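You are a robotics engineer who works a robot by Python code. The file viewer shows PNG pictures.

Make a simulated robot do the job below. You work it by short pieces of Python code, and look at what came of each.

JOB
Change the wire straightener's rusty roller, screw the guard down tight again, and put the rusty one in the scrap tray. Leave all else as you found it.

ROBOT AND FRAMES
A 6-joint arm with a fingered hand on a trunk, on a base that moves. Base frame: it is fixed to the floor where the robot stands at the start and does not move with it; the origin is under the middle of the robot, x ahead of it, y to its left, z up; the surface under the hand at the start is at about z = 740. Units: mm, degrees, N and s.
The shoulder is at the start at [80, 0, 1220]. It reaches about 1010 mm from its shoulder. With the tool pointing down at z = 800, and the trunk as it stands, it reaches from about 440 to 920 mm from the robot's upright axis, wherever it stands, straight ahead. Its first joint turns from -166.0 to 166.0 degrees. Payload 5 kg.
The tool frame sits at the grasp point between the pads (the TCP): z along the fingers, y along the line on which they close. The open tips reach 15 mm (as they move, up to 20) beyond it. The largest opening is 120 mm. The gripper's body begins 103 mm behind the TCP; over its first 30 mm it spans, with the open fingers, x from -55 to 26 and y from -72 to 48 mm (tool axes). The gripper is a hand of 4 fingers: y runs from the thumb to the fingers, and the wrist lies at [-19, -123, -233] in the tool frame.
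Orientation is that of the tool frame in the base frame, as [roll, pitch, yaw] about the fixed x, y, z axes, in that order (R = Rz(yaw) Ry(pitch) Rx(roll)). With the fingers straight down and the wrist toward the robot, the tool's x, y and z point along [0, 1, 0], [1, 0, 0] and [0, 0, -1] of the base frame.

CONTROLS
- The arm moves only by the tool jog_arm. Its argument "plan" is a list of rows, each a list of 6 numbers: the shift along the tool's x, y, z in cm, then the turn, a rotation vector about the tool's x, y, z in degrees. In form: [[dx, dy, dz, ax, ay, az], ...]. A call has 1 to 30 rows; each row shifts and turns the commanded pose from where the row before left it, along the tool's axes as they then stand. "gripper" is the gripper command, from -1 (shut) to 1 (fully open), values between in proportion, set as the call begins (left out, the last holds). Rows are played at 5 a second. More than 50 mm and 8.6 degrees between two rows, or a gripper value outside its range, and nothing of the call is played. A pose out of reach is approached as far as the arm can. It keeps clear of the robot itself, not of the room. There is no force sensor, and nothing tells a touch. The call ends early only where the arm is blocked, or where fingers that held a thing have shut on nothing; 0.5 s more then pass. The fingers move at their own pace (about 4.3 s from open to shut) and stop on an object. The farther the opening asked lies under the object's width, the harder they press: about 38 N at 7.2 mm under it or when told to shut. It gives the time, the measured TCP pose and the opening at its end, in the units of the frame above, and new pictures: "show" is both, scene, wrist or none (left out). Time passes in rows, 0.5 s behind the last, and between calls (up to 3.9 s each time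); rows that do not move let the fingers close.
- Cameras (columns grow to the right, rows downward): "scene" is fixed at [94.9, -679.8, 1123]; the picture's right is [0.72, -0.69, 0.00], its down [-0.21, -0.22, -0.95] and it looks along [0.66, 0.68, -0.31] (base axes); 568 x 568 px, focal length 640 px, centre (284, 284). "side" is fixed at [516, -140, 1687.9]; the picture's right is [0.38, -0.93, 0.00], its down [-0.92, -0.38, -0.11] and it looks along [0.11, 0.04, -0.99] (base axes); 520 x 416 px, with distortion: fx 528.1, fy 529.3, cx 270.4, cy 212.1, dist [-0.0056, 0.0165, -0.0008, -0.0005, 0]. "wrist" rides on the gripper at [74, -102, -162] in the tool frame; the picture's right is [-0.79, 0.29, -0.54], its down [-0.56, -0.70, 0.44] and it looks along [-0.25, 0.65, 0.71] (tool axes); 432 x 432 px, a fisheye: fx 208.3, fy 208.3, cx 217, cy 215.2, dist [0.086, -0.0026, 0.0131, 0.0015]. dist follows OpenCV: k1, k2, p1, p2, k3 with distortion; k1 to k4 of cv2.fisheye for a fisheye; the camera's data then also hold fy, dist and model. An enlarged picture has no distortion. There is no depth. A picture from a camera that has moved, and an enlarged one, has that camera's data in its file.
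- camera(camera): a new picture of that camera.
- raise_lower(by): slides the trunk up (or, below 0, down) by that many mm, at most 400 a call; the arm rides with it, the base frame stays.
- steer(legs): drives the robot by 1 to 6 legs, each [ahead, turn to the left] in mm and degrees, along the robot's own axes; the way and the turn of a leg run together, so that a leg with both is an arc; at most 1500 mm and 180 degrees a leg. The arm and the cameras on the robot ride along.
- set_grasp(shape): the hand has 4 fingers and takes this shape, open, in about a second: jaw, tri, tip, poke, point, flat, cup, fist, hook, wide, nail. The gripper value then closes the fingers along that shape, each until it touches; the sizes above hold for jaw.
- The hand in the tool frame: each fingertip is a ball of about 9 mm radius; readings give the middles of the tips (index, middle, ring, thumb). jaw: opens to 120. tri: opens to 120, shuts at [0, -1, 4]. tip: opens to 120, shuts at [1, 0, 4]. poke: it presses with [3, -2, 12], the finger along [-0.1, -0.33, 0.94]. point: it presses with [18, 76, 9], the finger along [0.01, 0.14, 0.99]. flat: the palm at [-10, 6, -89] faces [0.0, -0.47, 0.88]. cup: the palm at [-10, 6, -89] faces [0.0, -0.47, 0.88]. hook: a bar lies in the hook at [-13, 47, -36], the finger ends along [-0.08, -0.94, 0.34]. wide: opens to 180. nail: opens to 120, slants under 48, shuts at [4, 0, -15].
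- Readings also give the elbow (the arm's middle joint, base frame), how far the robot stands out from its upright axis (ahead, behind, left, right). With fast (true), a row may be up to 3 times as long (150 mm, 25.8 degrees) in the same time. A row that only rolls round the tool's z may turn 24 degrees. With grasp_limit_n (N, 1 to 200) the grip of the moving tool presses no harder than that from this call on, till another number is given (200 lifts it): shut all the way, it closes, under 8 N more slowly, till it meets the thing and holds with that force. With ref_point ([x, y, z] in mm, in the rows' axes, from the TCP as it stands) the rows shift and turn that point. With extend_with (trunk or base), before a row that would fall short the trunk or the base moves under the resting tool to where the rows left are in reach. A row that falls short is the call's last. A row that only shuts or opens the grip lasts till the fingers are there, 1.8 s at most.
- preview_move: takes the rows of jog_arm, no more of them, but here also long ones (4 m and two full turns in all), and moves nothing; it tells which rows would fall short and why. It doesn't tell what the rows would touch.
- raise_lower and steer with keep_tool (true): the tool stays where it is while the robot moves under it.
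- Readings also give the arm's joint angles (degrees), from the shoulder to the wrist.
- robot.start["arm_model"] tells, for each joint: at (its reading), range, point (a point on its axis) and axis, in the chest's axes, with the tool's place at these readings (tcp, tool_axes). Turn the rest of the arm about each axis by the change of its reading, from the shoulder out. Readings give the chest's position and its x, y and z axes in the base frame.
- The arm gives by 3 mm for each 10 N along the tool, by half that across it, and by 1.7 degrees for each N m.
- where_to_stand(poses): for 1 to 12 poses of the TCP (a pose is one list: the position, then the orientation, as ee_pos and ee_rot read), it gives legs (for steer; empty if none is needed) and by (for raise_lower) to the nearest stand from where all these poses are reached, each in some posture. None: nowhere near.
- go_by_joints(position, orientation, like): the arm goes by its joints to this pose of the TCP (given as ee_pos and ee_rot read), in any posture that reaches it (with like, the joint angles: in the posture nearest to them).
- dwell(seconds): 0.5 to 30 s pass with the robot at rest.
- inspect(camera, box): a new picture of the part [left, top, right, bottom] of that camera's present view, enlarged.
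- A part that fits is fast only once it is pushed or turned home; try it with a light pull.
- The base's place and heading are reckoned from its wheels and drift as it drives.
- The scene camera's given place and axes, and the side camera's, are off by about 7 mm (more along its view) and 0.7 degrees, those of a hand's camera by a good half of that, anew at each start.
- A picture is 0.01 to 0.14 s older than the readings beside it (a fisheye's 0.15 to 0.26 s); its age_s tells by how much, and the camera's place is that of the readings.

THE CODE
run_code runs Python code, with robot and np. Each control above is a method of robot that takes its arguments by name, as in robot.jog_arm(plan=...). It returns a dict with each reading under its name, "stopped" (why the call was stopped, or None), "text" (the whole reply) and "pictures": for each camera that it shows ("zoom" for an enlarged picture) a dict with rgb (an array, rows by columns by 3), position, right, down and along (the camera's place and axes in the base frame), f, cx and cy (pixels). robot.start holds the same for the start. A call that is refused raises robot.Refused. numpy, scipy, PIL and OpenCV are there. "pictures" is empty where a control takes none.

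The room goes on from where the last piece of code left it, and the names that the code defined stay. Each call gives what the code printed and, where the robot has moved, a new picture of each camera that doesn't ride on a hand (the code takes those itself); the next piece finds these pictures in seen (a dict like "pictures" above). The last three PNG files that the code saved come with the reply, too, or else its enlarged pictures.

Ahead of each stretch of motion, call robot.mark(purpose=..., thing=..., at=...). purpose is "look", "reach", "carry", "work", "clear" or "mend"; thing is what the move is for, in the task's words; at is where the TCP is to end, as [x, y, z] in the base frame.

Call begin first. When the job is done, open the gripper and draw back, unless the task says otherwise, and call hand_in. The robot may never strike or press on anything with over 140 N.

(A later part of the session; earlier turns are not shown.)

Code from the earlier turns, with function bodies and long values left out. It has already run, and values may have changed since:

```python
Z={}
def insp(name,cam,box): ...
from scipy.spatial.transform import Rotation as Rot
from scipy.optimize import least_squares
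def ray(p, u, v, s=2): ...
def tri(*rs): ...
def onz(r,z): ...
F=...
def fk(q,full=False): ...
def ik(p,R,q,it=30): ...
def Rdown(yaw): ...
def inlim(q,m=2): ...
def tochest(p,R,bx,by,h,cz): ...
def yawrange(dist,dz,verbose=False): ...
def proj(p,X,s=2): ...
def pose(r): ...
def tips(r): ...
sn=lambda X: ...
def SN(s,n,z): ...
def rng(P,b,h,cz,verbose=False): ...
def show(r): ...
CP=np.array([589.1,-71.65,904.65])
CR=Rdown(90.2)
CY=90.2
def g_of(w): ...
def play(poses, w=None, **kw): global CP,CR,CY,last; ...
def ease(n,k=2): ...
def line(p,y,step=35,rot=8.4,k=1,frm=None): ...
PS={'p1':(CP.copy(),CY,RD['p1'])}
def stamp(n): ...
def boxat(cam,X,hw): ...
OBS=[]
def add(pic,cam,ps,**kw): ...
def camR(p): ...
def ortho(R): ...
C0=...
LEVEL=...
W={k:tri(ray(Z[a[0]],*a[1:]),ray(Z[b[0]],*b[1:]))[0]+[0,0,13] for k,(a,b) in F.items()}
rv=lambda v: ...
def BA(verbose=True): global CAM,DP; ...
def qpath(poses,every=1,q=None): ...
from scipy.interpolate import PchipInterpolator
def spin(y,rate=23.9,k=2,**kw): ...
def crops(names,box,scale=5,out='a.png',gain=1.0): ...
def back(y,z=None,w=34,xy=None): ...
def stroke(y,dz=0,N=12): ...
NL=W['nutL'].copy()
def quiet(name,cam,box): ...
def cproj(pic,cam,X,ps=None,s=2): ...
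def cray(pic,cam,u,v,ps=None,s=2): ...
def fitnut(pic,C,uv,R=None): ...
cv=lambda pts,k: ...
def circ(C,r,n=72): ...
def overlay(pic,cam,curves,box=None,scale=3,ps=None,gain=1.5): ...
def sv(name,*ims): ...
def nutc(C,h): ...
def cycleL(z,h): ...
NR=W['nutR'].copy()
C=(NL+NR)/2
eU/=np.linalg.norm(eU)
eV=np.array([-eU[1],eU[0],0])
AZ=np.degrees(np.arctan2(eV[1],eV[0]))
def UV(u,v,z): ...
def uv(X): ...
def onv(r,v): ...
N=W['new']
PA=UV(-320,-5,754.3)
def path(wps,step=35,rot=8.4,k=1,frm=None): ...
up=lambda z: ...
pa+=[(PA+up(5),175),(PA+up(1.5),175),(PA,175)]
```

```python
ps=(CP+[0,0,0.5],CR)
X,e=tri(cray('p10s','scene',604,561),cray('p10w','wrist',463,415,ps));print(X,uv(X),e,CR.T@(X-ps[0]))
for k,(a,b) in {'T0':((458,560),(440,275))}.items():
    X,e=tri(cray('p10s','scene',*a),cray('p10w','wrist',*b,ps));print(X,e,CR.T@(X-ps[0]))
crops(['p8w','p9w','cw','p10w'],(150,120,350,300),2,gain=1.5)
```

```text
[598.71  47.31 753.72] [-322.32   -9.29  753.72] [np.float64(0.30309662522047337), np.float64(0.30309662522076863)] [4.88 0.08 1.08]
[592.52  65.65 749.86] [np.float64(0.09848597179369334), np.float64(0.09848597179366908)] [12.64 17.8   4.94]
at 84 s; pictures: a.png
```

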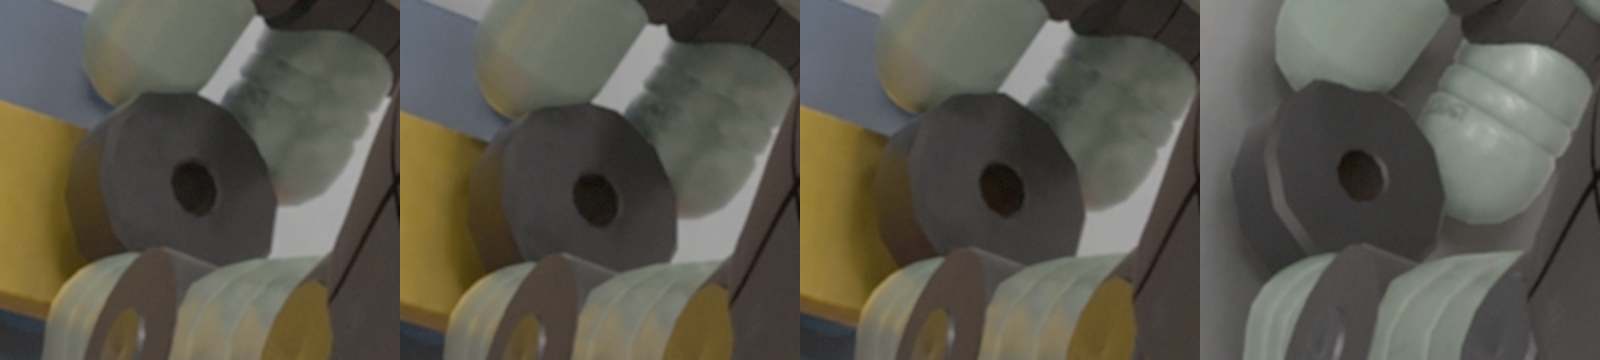

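```python
robot.mark(purpose='clear',thing="guard's left thumb nut",at=[float(v) for v in PA+up(25)])
play([(CP.copy(),CY),(CP+up(1),CY),(CP+up(8),CY),(CP+up(24),CY)],w=44)
robot.mark(purpose='reach',thing="guard's right thumb nut",at=[float(NR[0]),float(NR[1]),794.0])
pa=path([(UV(-190,-3,822),135),(UV(60,0,828),62),(UV(100.17,0,816),45)],step=35)
play(pa)
stamp('p11')
insp('p11s','scene',boxat('scene',CP+[0,0,-20],45))
insp('p11o','side',boxat('side',CP+CR@[-15,-15,-160],42))
insp('p11w','wrist',[140,190,270,320])
```

```text
t 86.4 cmd [603.56  46.81 778.3 ] 175 err [ 0.34 -0.41  2.1 ] [0.42 0.17 0.3 ] open 44.7 tips [[11.8, 30.2, 4.4], [-10.4, 30.5, 5.0], [0.2, -32.0, 2.6]] q [-94.7, 9.1, 0.0, 77.2, 28.3, -60.4, -51.0] cz 1469.6
t 90.3 cmd [ 769.51 -339.23  816.  ] 45.0 err [ 1.49 -1.67 -0.8 ] [0.57 0.   0.3 ] open 44.7 tips [[11.8, 30.2, 4.4], [-10.4, 30.5, 5.0], [0.2, -32.0, 2.6]] q [-67.8, 2.0, 0.0, 92.3, -32.1, -76.2, 63.3] cz 1469.6
p11s 4037.3 -1003.5 -183.0 (568, 568, 3)
p11o 3263.6 -968.8 471.1 (417, 520, 3)
p11w 630.2 257.8 79.7 (432, 432, 3)
at 90 s; pictures: scene, side, p11s.png, p11o.png, p11w.png
```

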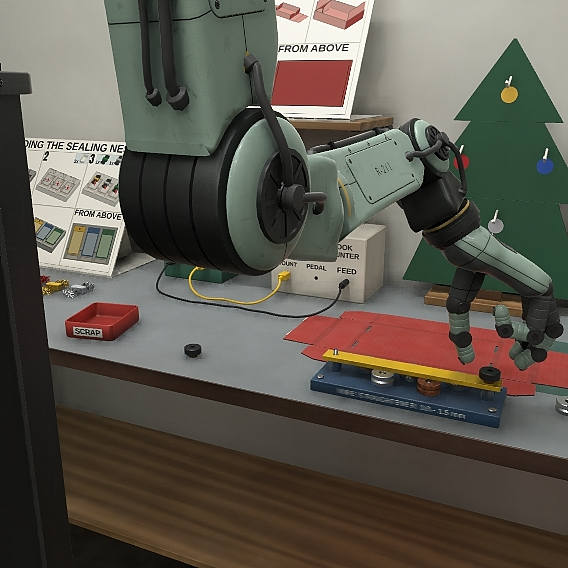

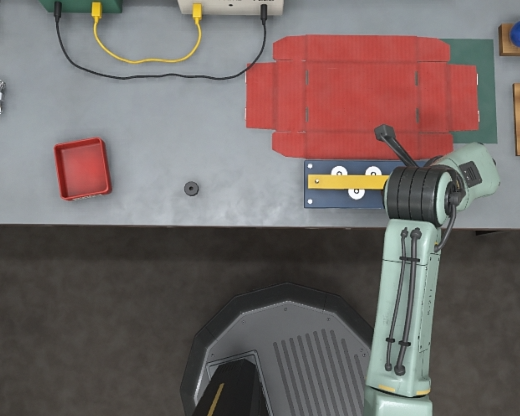

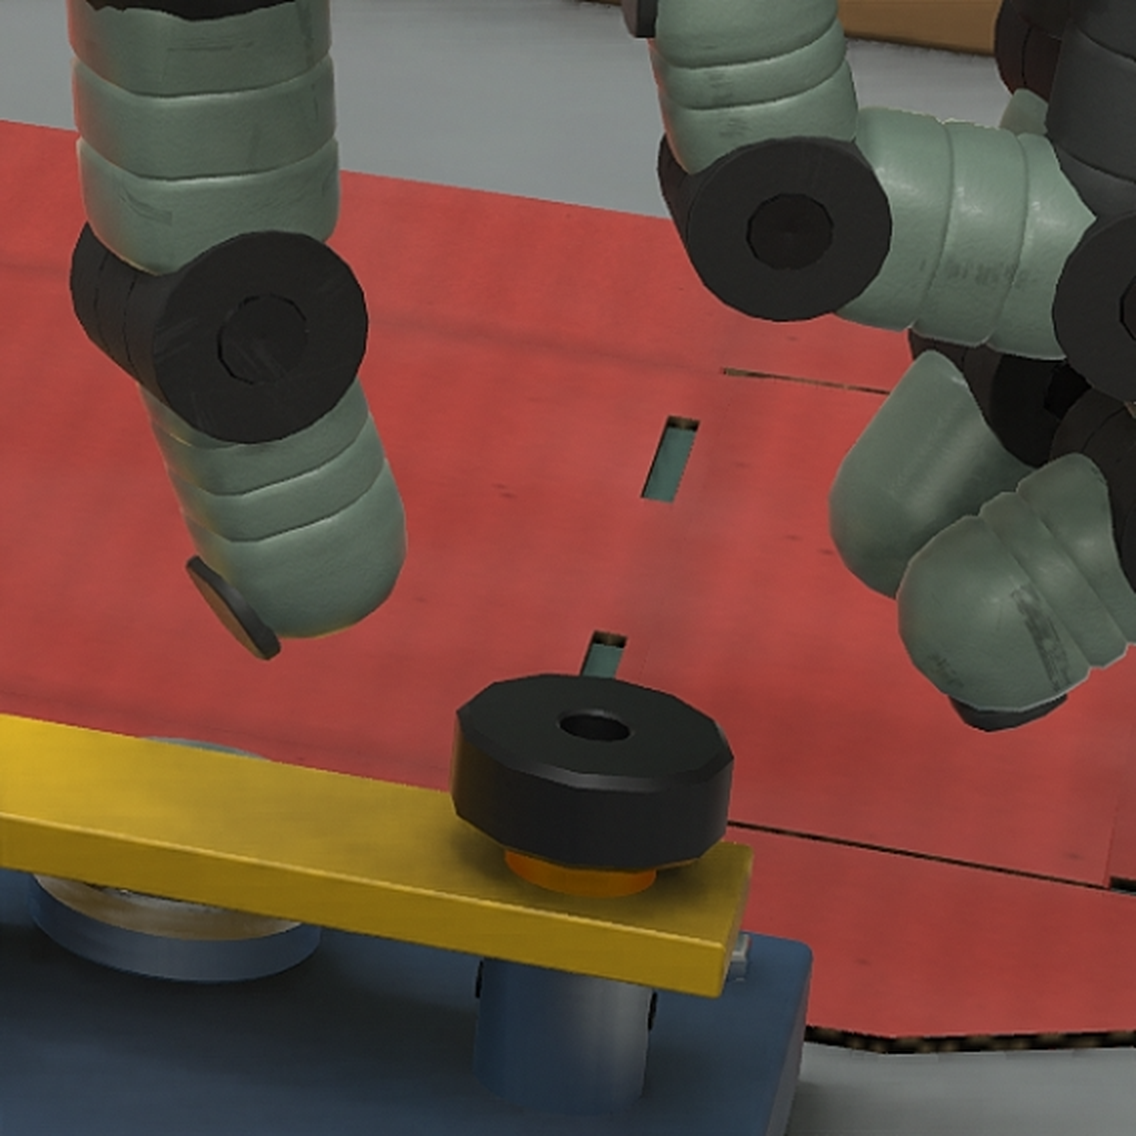

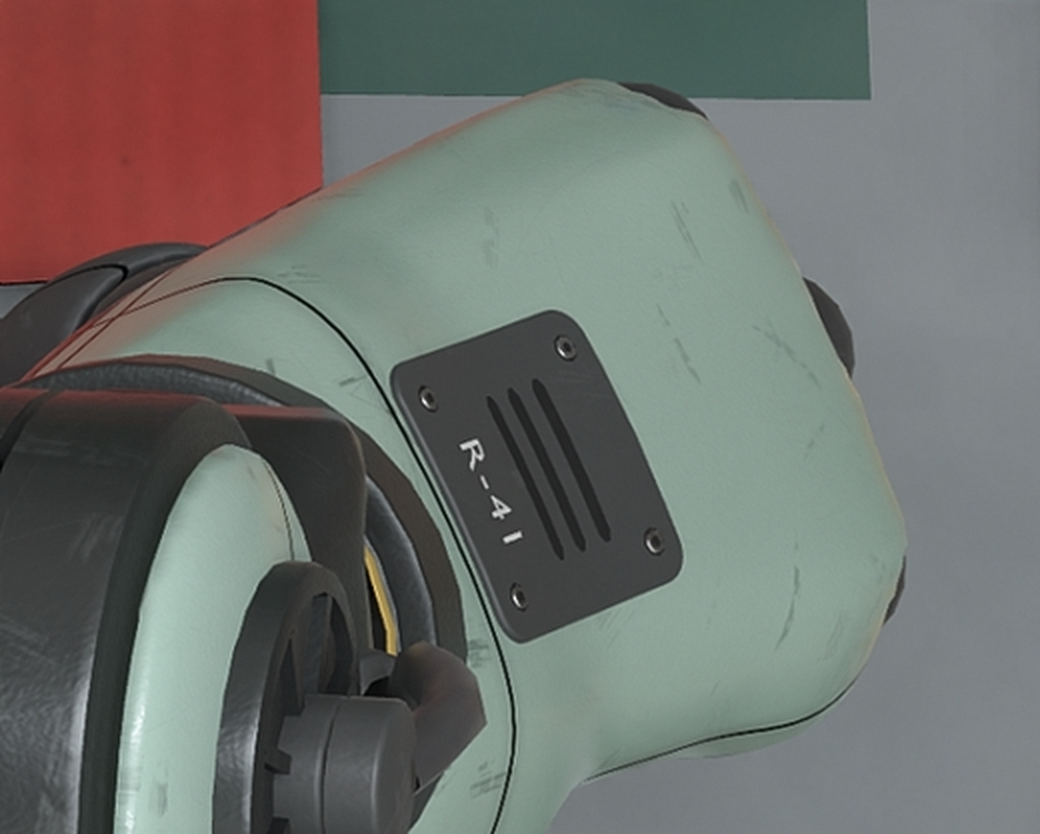

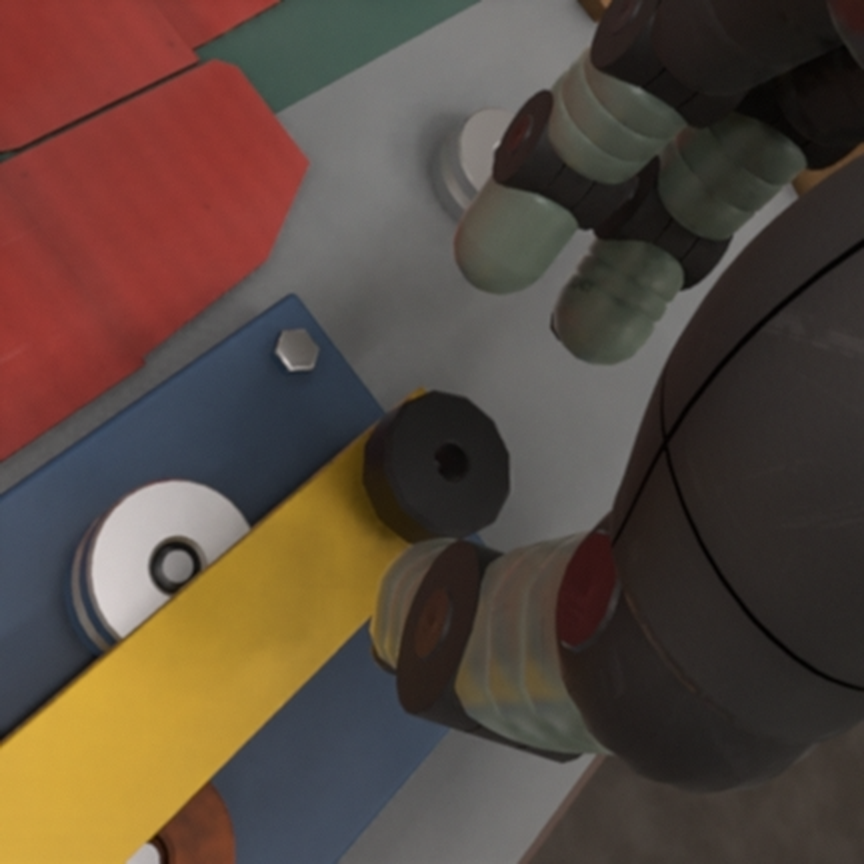

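```python
add('p11w','wrist','p11',nutR=(452,461),boltBR=(298,349),rBR=(175,566),gBR=(421,386),T0=(503,246),T1=(606,314))
add('sdR','side',None,boltBR=(192,226));add('sdM','side',None,rBR=(812,286))
add('p11o','side','p11',HA=(567,348),HB=(654,541),HC=(429,398),HD=(519,596))
add('p11s','scene','p11',T3=(307,537),T1=(992,620),T0=(922,510))
LEVEL+= [('boltFL','boltBR'),('rust','rBR')]
BA()
NRn=W['nutR']
q=qpath([(np.r_[NRn[:2],794],y) for y in np.arange(45,-70,-12)],3)
q=qpath([(np.r_[NRn[:2],794],y) for y in np.arange(-60,260,12)],2,q)
```

```text
res p1w nutL [-0.03  0.51]
  res p1w gFL [-0.15 -0.62]
  res p1w T1 [-0.73 -1.16]
  res p2w T0 [ 0.08 -0.58]
  res p2s T3 [-1.24  0.16]
  res p3w T0 [ 0.53 -0.8 ]
  res p3w T1 [ 0.46 -0.29]
  res p6w T0 [0.39 0.66]
  res p6w T1 [ 0.58 -0.99]
  res p6s T3 [-0.58  0.12]
  res p11w boltBR [-0.72  0.04]
  res p11w rBR [-0.02  0.58]
  res p11w T1 [-1.24 -0.04]
  res p11s T3 [-0.93 -0.15]
  res p11s T1 [-0.8  -0.14]
  res p11s T0 [-1.49  0.8 ]
cost 56.57294811152111
[[-3.4  -4.44  1.42  0.34 -0.78  0.56]
 [-5.3   6.2  -8.36 -0.45 -0.37  0.59]
 [ 1.99  0.04 -1.69  0.34 -0.28 -0.3 ]]
p1 [ 0.25 -0.06  0.2   0.03 -0.18 -0.06]
p11 [ 0.34 -0.24 -0.67  0.5   0.09  0.15]
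p2 [-0.33 -0.38 -0.73  0.11  0.11 -0.09]
p3 [ 0.24  0.51  0.28 -0.02  0.19 -0.05]
p6 [-0.49  0.19  1.01  0.02  0.03 -0.06]
HA [  -4.45   -0.85 -136.88] +- [0.29 0.29 0.48]
HB [ -28.53   -0.9  -136.74] +- [0.29 0.3  0.49]
HC [  -4.47  -25.66 -154.8 ] +- [0.32 0.32 0.49]
HD [ -28.54  -25.61 -154.68] +- [0.32 0.32 0.5 ]
boltBL [ 718.33 -132.56  758.64] +- [0.37 0.36 0.44]
boltBR [ 801.73 -335.64  758.75] +- [0.52 0.51 0.45]
boltFL [ 659.22 -157.03  758.68] +- [0.34 0.33 0.41]
boltFR [ 742.77 -359.68  758.72] +- [0.51 0.49 0.42]
gBL [ 697.76 -135.73  778.58] +- [0.38 0.38 0.44]
gBR [ 784.96 -347.79  778.66] +- [0.53 0.51 0.43]
gFL [ 675.55 -145.02  778.62] +- [0.36 0.35 0.41]
gFR [ 763.18 -356.61  778.63] +- [0.57 0.53 0.43]
nutL [ 692.54 -153.96  793.72] +- [0.32 0.31 0.38]
nutR [ 768.39 -338.37  793.83] +- [0.48 0.47 0.39]
rBL [ 721.87 -185.26  771.64] +- [0.34 0.32 0.43]
rBM [ 744.47 -240.59  771.72] +- [0.38 0.36 0.44]
rBR [ 767.23 -295.87  771.69] +- [0.44 0.43 0.45]
roll [ 705.33 -224.12  771.64] +- [0.34 0.33 0.4 ]
rust [ 728.14 -279.56  771.71] +- [0.39 0.38 0.4 ]
[ 768.39 -338.37  794.  ] 45 [-68.47   2.1    0.    88.25 -33.42 -73.53  66.25] True
[ 768.39 -338.37  794.  ] 9 [-71.64  12.97   0.    74.43 -36.38 -94.24 100.01] True
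[ 768.39 -338.37  794.  ] -27 [ -68.91   25.53    0.     55.46  -26.94 -106.65  131.94] True
[ 768.39 -338.37  794.  ] -63 [ -62.94   37.6     0.     34.16  -10.1  -107.39  163.92] True
[ 768.39 -338.37  794.  ] -60 [ -63.51   36.66    0.     35.93  -11.61 -107.77  161.37] True
[ 768.39 -338.37  794.  ] -36 [ -67.63   28.66    0.     50.24  -23.17 -107.97  140.08] True
[ 768.39 -338.37  794.  ] -12 [ -70.58   20.26    0.     63.81  -32.12 -102.78  118.49] True
[ 768.39 -338.37  794.  ] 12 [-71.64  11.96   0.    75.82 -36.67 -92.75  97.38] True
[ 768.39 -338.37  794.  ] 36 [-69.96   4.48   0.    85.44 -35.61 -79.13  75.4 ] True
[ 768.39 -338.37  794.  ] 60 [-64.91  -1.06   0.    91.81 -26.95 -64.46  48.87] True
[ 768.39 -338.37  794.  ] 84 [-57.14  -3.32   0.    94.22  -8.11 -54.68  13.58] True
[ 768.39 -338.37  794.  ] 108 [-49.17  -1.56   0.    92.35  14.93 -56.56 -25.34] True
[ 768.39 -338.37  794.  ] 132 [-43.7    3.64   0.    86.44  30.13 -67.51 -56.5 ] True
[ 768.39 -338.37  794.  ] 156 [-41.61  10.95   0.    77.2   36.41 -80.42 -80.25] True
[ 768.39 -338.37  794.  ] 180 [ -42.37   19.19    0.     65.45   36.4   -91.52 -100.99] True
[ 768.39 -338.37  794.  ] 204 [ -45.13   27.61    0.     52.02   31.53  -99.26 -121.29] True
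[ 768.39 -338.37  794.  ] 228 [ -49.14   35.69    0.     37.75   22.88 -102.73 -141.76] True
[ 768.39 -338.37  794.  ] 252 [ -53.83   42.62    0.     24.32   12.   -102.03 -161.48] True
at 90 s; pictures: none, as the robot has not moved
```

```python
DIST=[('nutL','nutR',200),('boltFL','boltFR',220),('boltBL','boltBR',220),('rBL','rBR',120)]
def BA(verbose=True):
    global CAM,DP
    names=sorted({o[3] for o in OBS if o[3][0]!='T'});pn=sorted({o[2] for o in OBS if o[2]})
    x0=np.r_[np.zeros(18+6*len(pn)),np.concatenate([W.get(k,np.array([-15,-15,-145.]) if k[0]=='H' else np.array([720,-220,770.])) for k in names])]
    RDG={n:np.r_[pose(PS[n][2])[0]-PS[n][0],np.degrees(Rot.from_matrix(pose(PS[n][2])[1]@Rdown(PS[n][1]).T).as_rotvec())] for n in pn}
    R0={n:Rdown(PS[n][1]) for n in pn}
    def unpack(x):
        cam={c:(C0[c][0]+x[6*i:6*i+3],rv(x[6*i+3:6*i+6])@C0[c][1]) for i,c in enumerate(('scene','side','wrist'))}
        ps={n:(PS[n][0]+x[18+6*i:21+6*i],rv(x[21+6*i:24+6*i])@R0[n]) for i,n in enumerate(pn)}
        o=18+6*len(pn);pts={k:x[o+3*i:o+3*i+3] for i,k in enumerate(names)}
        return cam,ps,pts
    def res(x,pr=False):
        cam,ps,pts=unpack(x);out=[]
        for pic,c,n,k,u,v in OBS:
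            if k[0]=='T': X=ps[n][0]+ps[n][1]@np.array(PS[n][2]['fingertips'][int(k[1])])
            elif k[0]=='H': X=ps[n][0]+ps[n][1]@pts[k]
            else: X=pts[k]
            o,Rc=cam[c]
            if c=='wrist': o=ps[n][0]+ps[n][1]@o;Rc=ps[n][1]@Rc
            d=Rc.T@(X-o);p=Z[pic]
            e=np.array([d[0]/d[2]-(u/2-p['cx'])/p['f'],d[1]/d[2]-(v/2-p['cy'])/p['f']])*d[2]
            if pr and np.linalg.norm(e)>0.5 and k[0]!='T': print('  res',pic,k,e)
            out+=list(e/(0.7 if k[0]=='T' else 0.3 if (k[0]=='g') else 0.2 if c=='wrist' else 0.15))
        for i,(sp,sr) in enumerate(((7,.7),(7,.7),(4,.4))): out+=list(x[6*i:6*i+3]/sp)+list(x[6*i+3:6*i+6]/sr)
        for i,n in enumerate(pn):
            e=x[18+6*i:24+6*i];out+=list(e/[1.2,1.2,1.5,.4,.4,.4])+list((e-RDG[n])/[.7,.7,.7,.12,.12,.12])
        for a,b in LEVEL: out.append((pts[a][2]-pts[b][2])/0.2)
        for a,b,L in DIST: out.append((np.linalg.norm(pts[a]-pts[b])-L)/0.2)
        return np.array(out)
    s=least_squares(res,x0,loss='soft_l1',f_scale=2);CAM,DP,pts=unpack(s.x);W.update(pts)
    if verbose:
        res(s.x,True);print('cost',s.cost);print(s.x[:18].reshape(3,6))
        for i,n in enumerate(pn): print(n,s.x[18+6*i:24+6*i],RDG[n])
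BA()
NL=W['nutL'].copy();NR=W['nutR'].copy();C=(NL+NR)/2;eU=(NR-NL);eU[2]=0;eU/=np.linalg.norm(eU);eV=np.array([-eU[1],eU[0],0]);AZ=np.degrees(np.arctan2(eV[1],eV[0]))
print(NL,NR,AZ)
for k in W: 
    if k[0]!='H' and k not in ('bFL','bFR','bBR','new'): print(k,uv(W[k]))
```

```text
res p1w gFL [-0.17 -0.72]
cost 46.98542719595846
[[-4.24 -7.1   1.61  0.4  -0.79  0.64]
 [-6.72  4.36 -5.63 -0.33 -0.43  0.63]
 [ 2.21 -0.89 -1.21  0.08 -0.25 -0.23]]
p1 [-0.13  0.11  0.53  0.14 -0.13 -0.04] [-0.8   0.55  0.45  0.1   0.   -0.  ]
p11 [ 0.93 -0.67 -1.02  0.67  0.11  0.37] [ 1.49 -1.67 -0.8   0.57  0.    0.3 ]
p2 [-0.19 -0.32 -1.    0.26  0.13 -0.04] [-0.3   0.4  -1.7   0.31  0.04  0.  ]
p3 [ 0.46  0.75  0.5   0.17  0.13 -0.09] [ 0.28  0.08  1.7   0.19  0.11 -0.1 ]
p6 [-0.44  0.56  0.98  0.25  0.04  0.03] [0.04 1.07 0.5  0.3  0.04 0.1 ]
[ 692.84 -153.72  793.53] [ 768.99 -338.69  793.58] 22.376220669466097
nutL [-100.01    0.    793.53]
nutR [100.01  -0.   793.58]
rust [ 30.11 -14.9  771.44]
roll [-30.03 -14.9  771.37]
gFL [-114.81  -12.31  778.32]
gFR [114.95 -11.79 778.32]
gBR [114.99  11.83 778.32]
boltFL [-109.92  -32.07  758.39]
boltFR [110.01 -31.87 758.36]
boltBL [-110.02   32.09  758.37]
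gBL [-114.9    11.79  778.28]
rBL [-59.82  15.29 771.41]
rBM [  0.18  15.15 771.45]
boltBR [110.09  31.95 758.53]
rBR [ 60.16  15.25 771.38]
at 90 s; pictures: none, as the robot has not moved
```

```python
def rebase(dp,dr):
    global CP,CR
    CP=CP+np.array(dp,float);CR=rv(dr)@CR
rebase([0.9,-0.7,-1.0],[0.5,0.05,0.25])
G=np.r_[NR[:2],794.0]
pa=[(G+up(15),41),(G+up(6),33),(G,25)]
pa+=line(G,-62,rot=23.9,k=1,frm=pa[-1])
play(pa,w=34)
stamp('p12')
insp('p12w','wrist',[150,195,270,315])
insp('p12s','scene',boxat('scene',CP+CR@[-15,-15,-130],40))
```

```text
t 92.3 cmd [ 768.99 -338.69  794.  ] -62.0 err [-0.59  1.09 -0.1 ] [-0.72  0.07 -0.3 ] open 32.5 tips [[11.2, 25.0, 4.8], [-10.4, 26.4, 4.8], [-0.5, -26.9, 3.9]] q [-63.4, 37.6, 0.0, 34.3, -10.9, -107.7, 163.9] cz 1469.6
p12w 690.7 242.3 69.6 (432, 432, 3)
p12s 4541.9 -1143.1 504.1 (568, 568, 3)
at 92 s; pictures: scene, side, p12w.png, p12s.png
```

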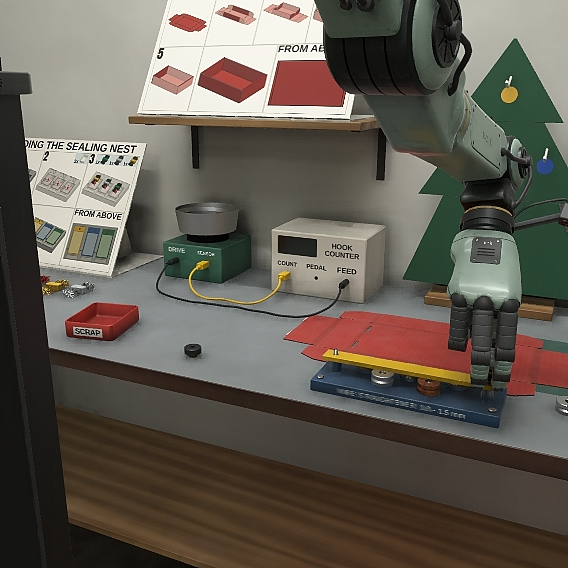

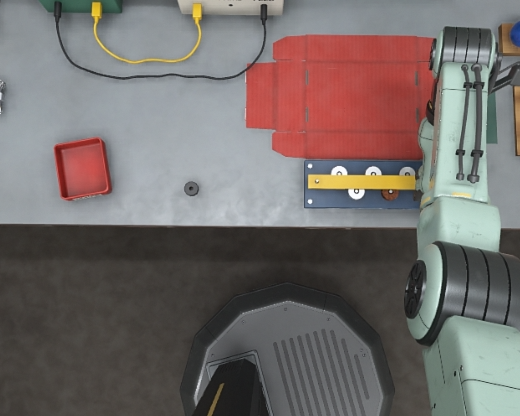

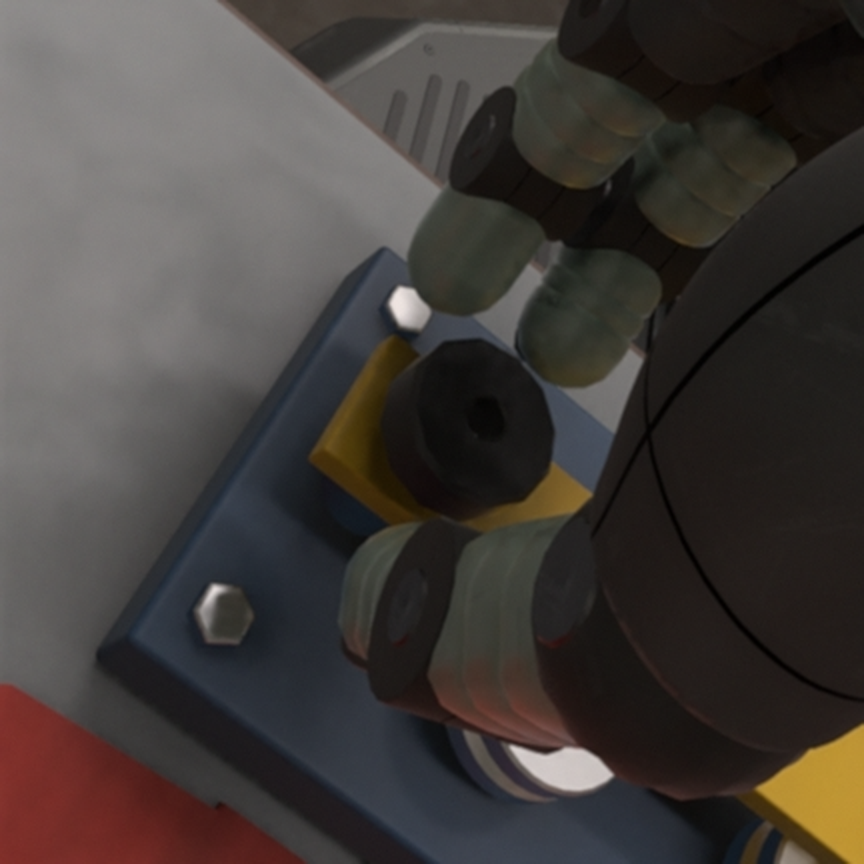

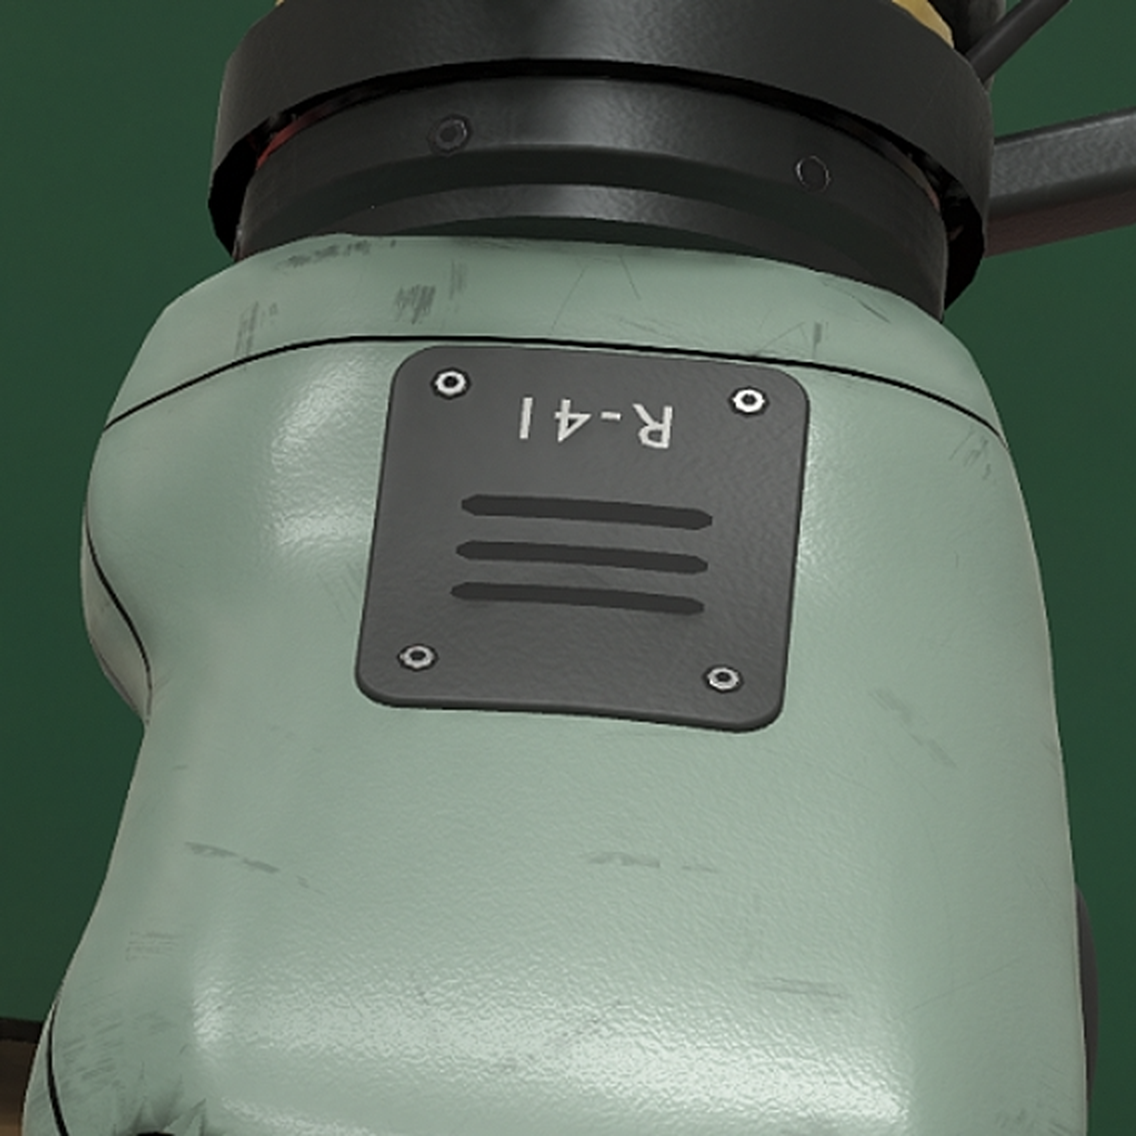

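```python
add('p12w','wrist','p12',nutR=(487,418),boltBR=(225,613),boltFR=(410,308),gBR=(320,449),T0=(465,262),T1=(574,333))
add('p12s','scene','p12',HA=(723,678),HB=(417,656),HC=(749,401),HD=(451,382))
BA()
print(W['nutL'],W['nutR'],'in tool',DP['p12'][1].T@(W['nutR']-DP['p12'][0]))
assert np.linalg.norm((W['nutR']-DP['p12'][0])[:2])<2
rebase([0,0,0],[-0.35,-0.05,-0.15])
def stroke(y,dz=0,N=12,w=15,k=1):
    sg=np.sign(y-CY);P=CP.copy()
    ps=[(P,CY)]+([(P,CY+sg*6)] if k>1 else [])
    if dz: ps+=line(P,y-sg*7,rot=23.9,k=1,frm=ps[-1])+[(P+[0,0,dz],y)]
    else: ps+=line(P,y,rot=23.9,k=1,frm=ps[-1])
    return play(ps,w=w,grasp_limit_n=N)
robot.mark(purpose='work',thing="guard's right thumb nut: unscrew",at=[float(v) for v in G])
play([(G,CY)],w=11,grasp_limit_n=36)
play([(G,CY+6)]+line(G,250,rot=23.9,k=1,frm=(G,CY+6)))
quiet('cs','scene',[450,350,530,430])
insp('cw','wrist',[160,205,260,305])
bxR=(195,70,375,250)
sv('a.png',overlay('scR','scene',nutc(W['nutR'],0),bxR,4),overlay('cs','scene',nutc(W['nutR'],0.8),bxR,4))
```

```text
res p1w gFL [-0.19 -0.7 ]
  res p12w boltFR [-1.23 -0.31]
cost 69.28077051602536
[[-3.86 -7.28  1.32  0.45 -0.76  0.65]
 [-6.78  4.19 -5.58 -0.29 -0.44  0.53]
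 [ 2.12 -0.88 -1.5   0.14 -0.23 -0.3 ]]
p1 [-0.08  0.16  0.52  0.12 -0.14 -0.06] [-0.8   0.55  0.45  0.1   0.   -0.  ]
p11 [ 0.59 -0.77 -1.13  0.66  0.07  0.34] [ 1.49 -1.67 -0.8   0.57  0.    0.3 ]
p12 [-0.12  0.77  0.28 -0.7  -0.   -0.09] [-0.59  1.09 -0.1  -0.72  0.07 -0.3 ]
p2 [-0.23 -0.32 -1.07  0.26  0.12 -0.11] [-0.3   0.4  -1.7   0.31  0.04  0.  ]
p3 [ 0.4   0.77  0.21  0.17  0.17 -0.1 ] [ 0.28  0.08  1.7   0.19  0.11 -0.1 ]
p6 [-0.44  0.64  0.94  0.28  0.03  0.02] [0.04 1.07 0.5  0.3  0.04 0.1 ]
[ 692.85 -153.64  793.43] [ 768.66 -338.7   793.48] in tool [0.58 0.55 0.8 ]
t 92.9 cmd [ 768.99 -338.69  794.  ] -62.0 err [-0.69  1.39  0.2 ] [-0.14  0.04  0.2 ] open 17.7 tips [[11.8, 17.9, 4.7], [-12.2, 19.1, 4.8], [-0.4, -20.8, 3.9]] q [-63.2, 37.2, 0.0, 35.2, -10.7, -107.9, 163.0] cz 1469.6
t 97.6 cmd [ 768.99 -338.69  794.  ] 250.0 err [1.41 0.79 1.1 ] [ 0.18 -0.38  0.4 ] open 15.8 tips [[11.8, 17.9, 4.7], [-10.8, 14.8, 3.7], [2.2, -17.8, 2.4]] q [-53.5, 42.1, 0.0, 25.9, 13.0, -102.4, -160.2] cz 1469.6
cw 843.9 246.9 42.4 (432, 432, 3)
at 98 s; pictures: scene, side, cw.png, a.png
```

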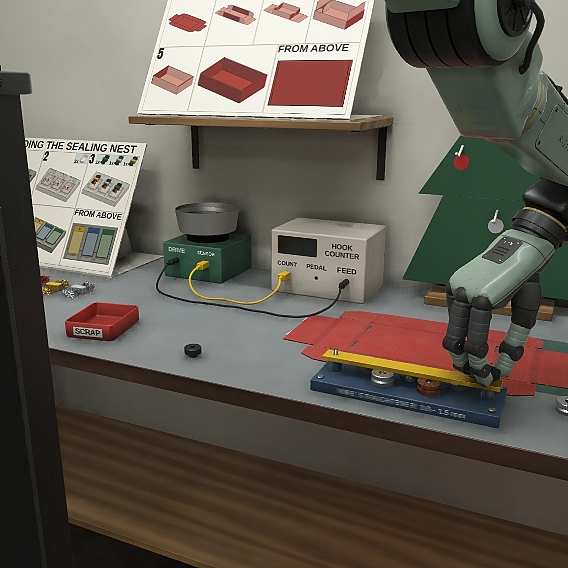

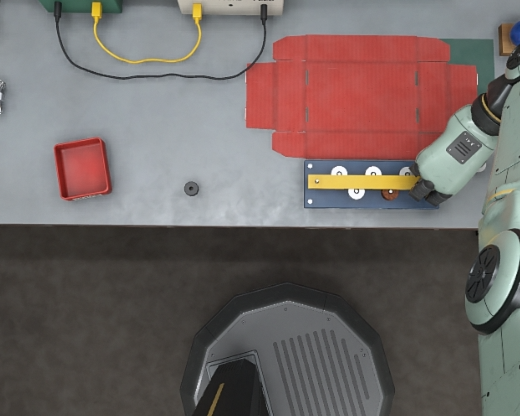

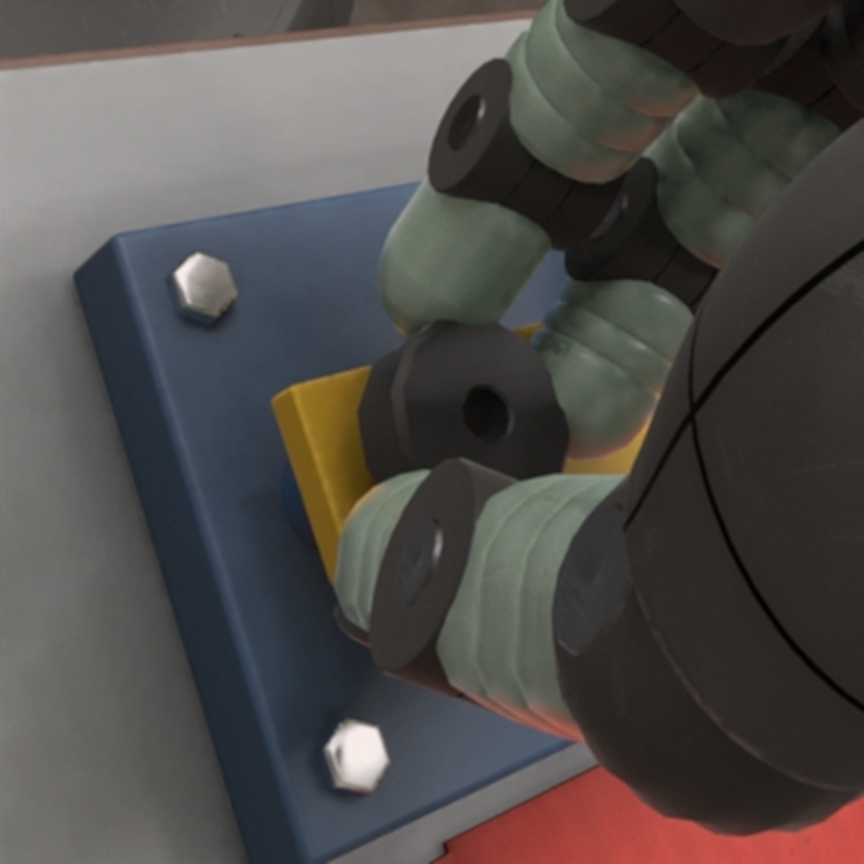

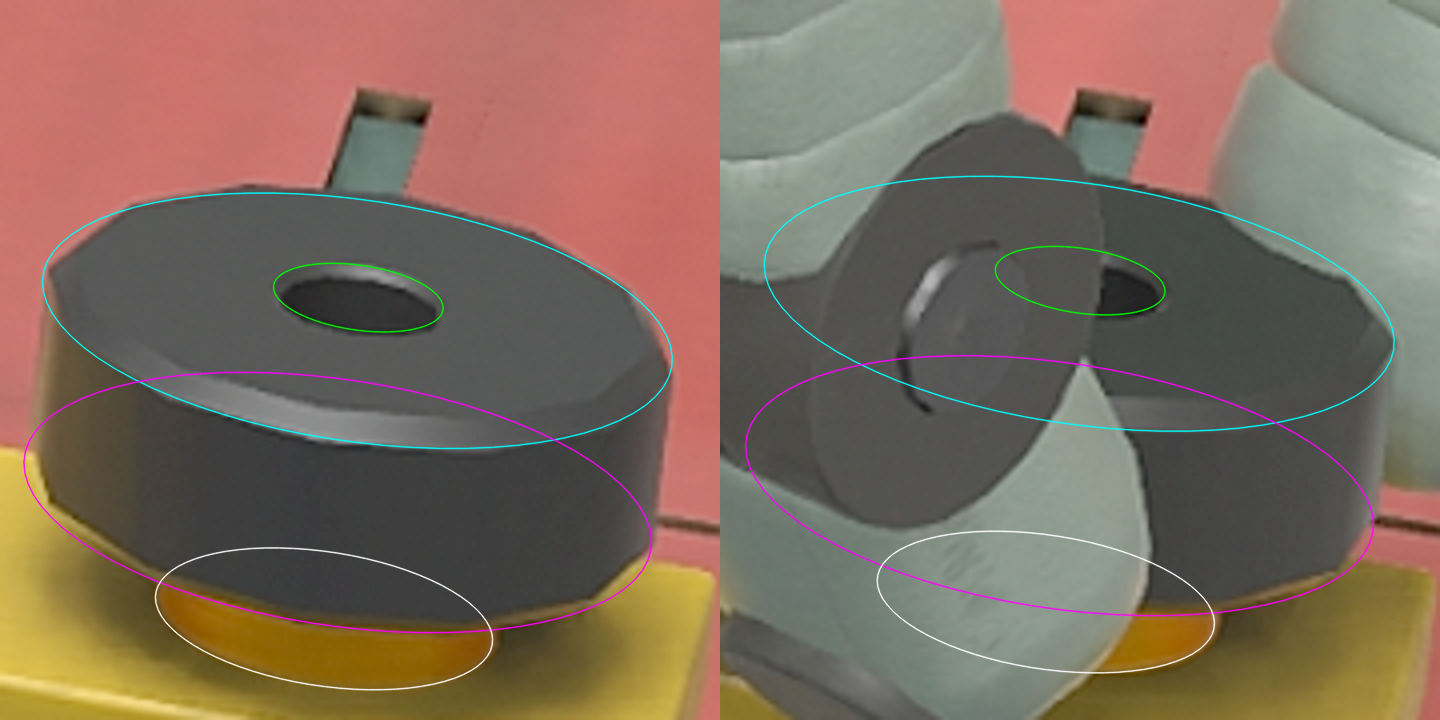

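```python
NL=W['nutL'].copy();NR=W['nutR'].copy();C=(NL+NR)/2;eU=(NR-NL);eU[2]=0;eU/=np.linalg.norm(eU);eV=np.array([-eU[1],eU[0],0]);AZ=np.degrees(np.arctan2(eV[1],eV[0]))
xyR=NR[:2]+[0,-0.5]
h=0.75;ims=[]
for i in range(4):
    back(-62,793.6+h,xy=xyR)
    stroke(250,2.8 if i==3 else 0,N=12,w=15)
    quiet('cs','scene',[450,350,530,430])
    h+=2.8 if i==3 else 0.86
    ims.append(overlay('cs','scene',nutc(NR,h),(195,60,375,250),3))
sv('a.png',*ims[:2]);sv('b.png',*ims[2:])
insp('cw','wrist',[160,205,260,305])
```

```text
t 103.5 cmd [ 768.66 -339.2   794.35] -62.0 err [0.34 0.7  1.85] [-0.22 -0.01  0.2 ] open 35.1 tips [[11.2, 26.8, 5.0], [-11.0, 26.9, 4.4], [1.1, -27.1, 3.0]] q [-63.2, 36.9, 0.0, 36.0, -10.9, -108.4, 162.9] cz 1469.6
t 109.0 cmd [ 768.66 -339.2   794.35] 250.0 err [0.74 1.4  1.95] [ 0.73 -0.05  0.4 ] open 19.6 tips [[12.3, 16.9, 3.9], [-10.8, 16.4, 3.0], [1.6, -19.2, 2.3]] q [-53.2, 42.2, 0.0, 25.6, 13.3, -102.7, -160.7] cz 1468.8
t 114.8 cmd [ 768.66 -339.2   795.21] -62.0 err [-1.16  2.7   3.09] [-0.49 -0.15  0.5 ] open 35.0 tips [[11.0, 26.0, 5.3], [-11.2, 25.8, 3.3], [0.2, -27.3, 2.9]] q [-63.5, 36.6, 0.0, 36.7, -11.2, -108.7, 162.9] cz 1469.5
t 120.4 cmd [ 768.66 -339.2   795.21] 250.0 err [2.54 1.8  1.79] [ 0.34 -0.23  0.3 ] open 21.0 tips [[11.8, 18.1, 4.8], [-11.1, 17.1, 2.8], [1.1, -18.9, 3.4]] q [-53.4, 41.6, 0.0, 27.1, 13.1, -103.3, -160.0] cz 1469.4
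t 126.3 cmd [ 768.66 -339.2   796.07] -62.0 err [0.34 0.4  2.93] [-0.22 -0.01  0.6 ] open 32.7 tips [[11.1, 24.5, 5.1], [-11.3, 25.1, 5.2], [0.6, -28.0, 3.8]] q [-63.3, 36.9, 0.0, 36.2, -11.2, -108.5, 162.7] cz 1469.5
t 131.8 cmd [ 768.66 -339.2   796.07] 250.0 err [ 1.84 -0.1   2.13] [ 0.24 -0.51  0.6 ] open 18.6 tips [[10.8, 19.1, 3.6], [-12.3, 17.5, 3.5], [1.5, -17.4, 3.7]] q [-53.4, 40.8, 0.0, 29.0, 12.9, -104.0, -160.1] cz 1469.4
t 137.5 cmd [ 768.66 -339.2   796.93] -62.0 err [-0.16  0.2   1.47] [-0.18 -0.09  0.7 ] open 34.4 tips [[11.9, 26.1, 5.6], [-11.7, 25.4, 3.3], [-0.3, -26.1, 3.7]] q [-63.3, 36.4, 0.0, 37.2, -11.1, -109.0, 162.4] cz 1469.5
t 143.2 cmd [ 768.66 -339.2   799.73] 250 err [1.24 1.3  1.57] [ 0.28 -0.1   0.6 ] open 17.6 tips [[11.8, 16.1, 4.5], [-12.1, 15.7, 4.1], [0.5, -20.7, 2.9]] q [-53.5, 40.2, 0.0, 30.6, 13.0, -105.5, -159.8] cz 1469.5
cw 843.9 246.9 42.4 (432, 432, 3)
at 143 s; pictures: scene, side, a.png, b.png, cw.png
```

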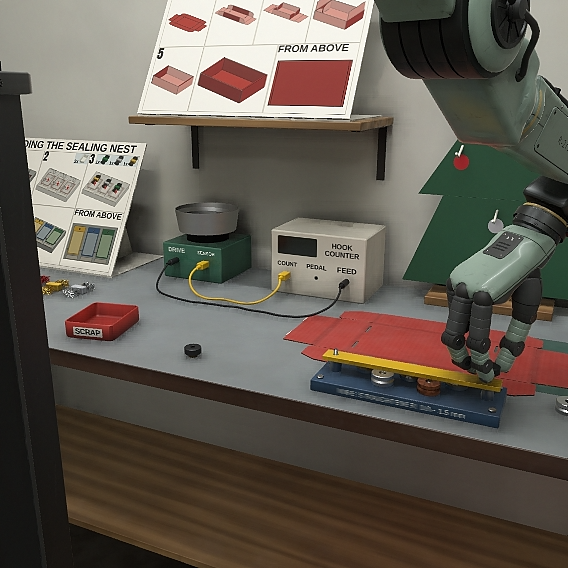

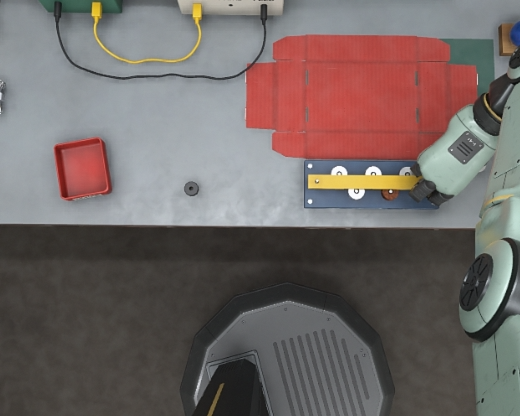

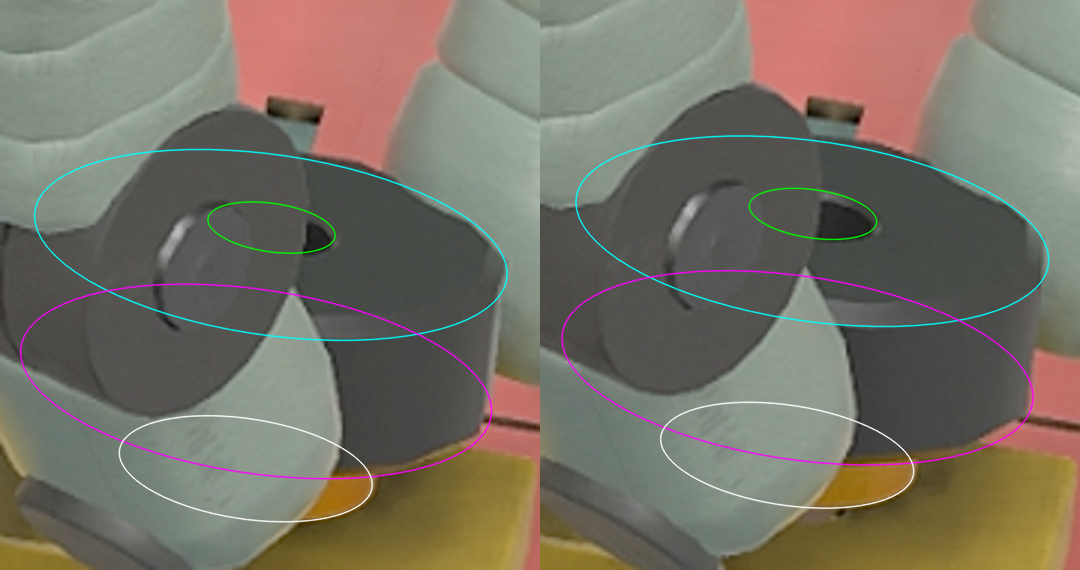

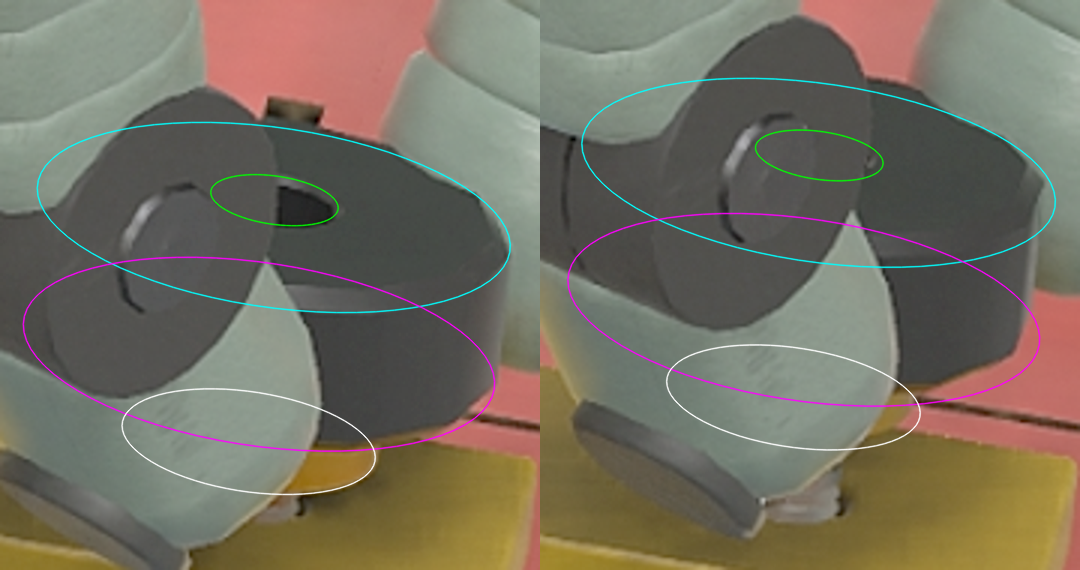

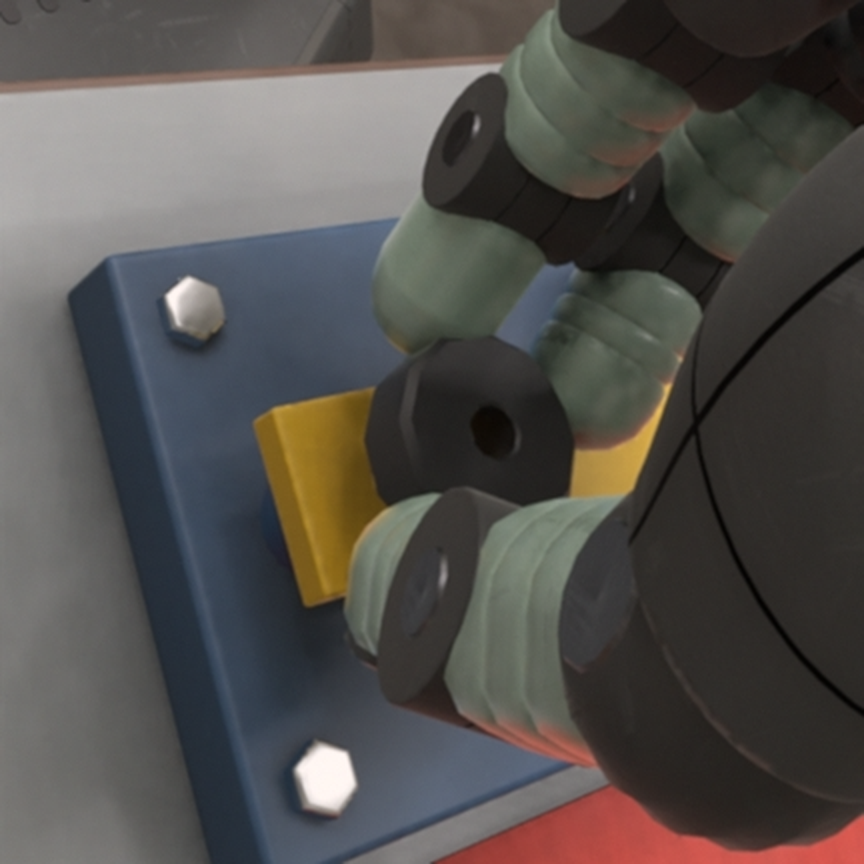

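```python
rebase([0.7,0.8,1.6],[0,-0.15,0.5])
PB=UV(-192,-8,755.0)
robot.mark(purpose='carry',thing="guard's right thumb nut",at=[float(v) for v in PB])
pa=[(CP+up(3),250),(CP+up(8),250)]
pa+=path([(UV(55,0,816),232),(UV(-120,-5,815),175),(UV(-180,-8,795),155),(PB+up(11),150)],step=30,frm=pa[-1])
pa+=[(PB+up(5),150),(PB+up(1.5),150),(PB,150)]
qpath(pa,4)
play(pa)
stamp('p13')
insp('p13s','scene',boxat('scene',CP+[0,0,-14],40))
insp('p13w','wrist',[160,205,260,305])
insp('p13o','side',[170,160,280,230])
```

```text
[ 769.36 -338.4   804.33] 250 [ -53.42   40.21    0.     31.05   13.16 -105.92 -159.02] True
[ 749.45 -292.1   816.  ] 230 [ -54.1    29.72    0.     52.27   25.27 -109.37 -135.4 ] True
[ 710.41 -203.13  815.69] 198 [-59.5   14.74   0.    75.64  36.56 -96.68 -98.31] True
[ 668.91 -112.17  810.73] 166 [-72.89   1.94   0.    91.26  31.22 -72.68 -59.29] True
[650.57 -71.53 760.  ] 150 [-82.89  -0.84   0.    85.81  21.4  -53.6  -37.14] True
[650.57 -71.53 755.  ] 150 [-82.89  -0.69   0.    84.79  21.64 -52.79 -37.54] True
t 147.5 cmd [650.57 -71.53 755.  ] 150 err [-1.97  0.53  0.8 ] [0.24 0.21 0.1 ] open 16.4 tips [[10.9, 15.6, 5.2], [-10.2, 16.6, 3.3], [0.5, -20.4, 3.7]] q [-82.9, -0.8, 0.0, 85.1, 22.0, -53.1, -37.5] cz 1469.5
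p13s 4541.9 397.6 -262.7 (568, 568, 3)
p13w 843.9 246.9 42.4 (432, 432, 3)
p13o 2496.7 474.4 289.0 (417, 520, 3)
at 147 s; pictures: scene, side, p13s.png, p13w.png, p13o.png
```

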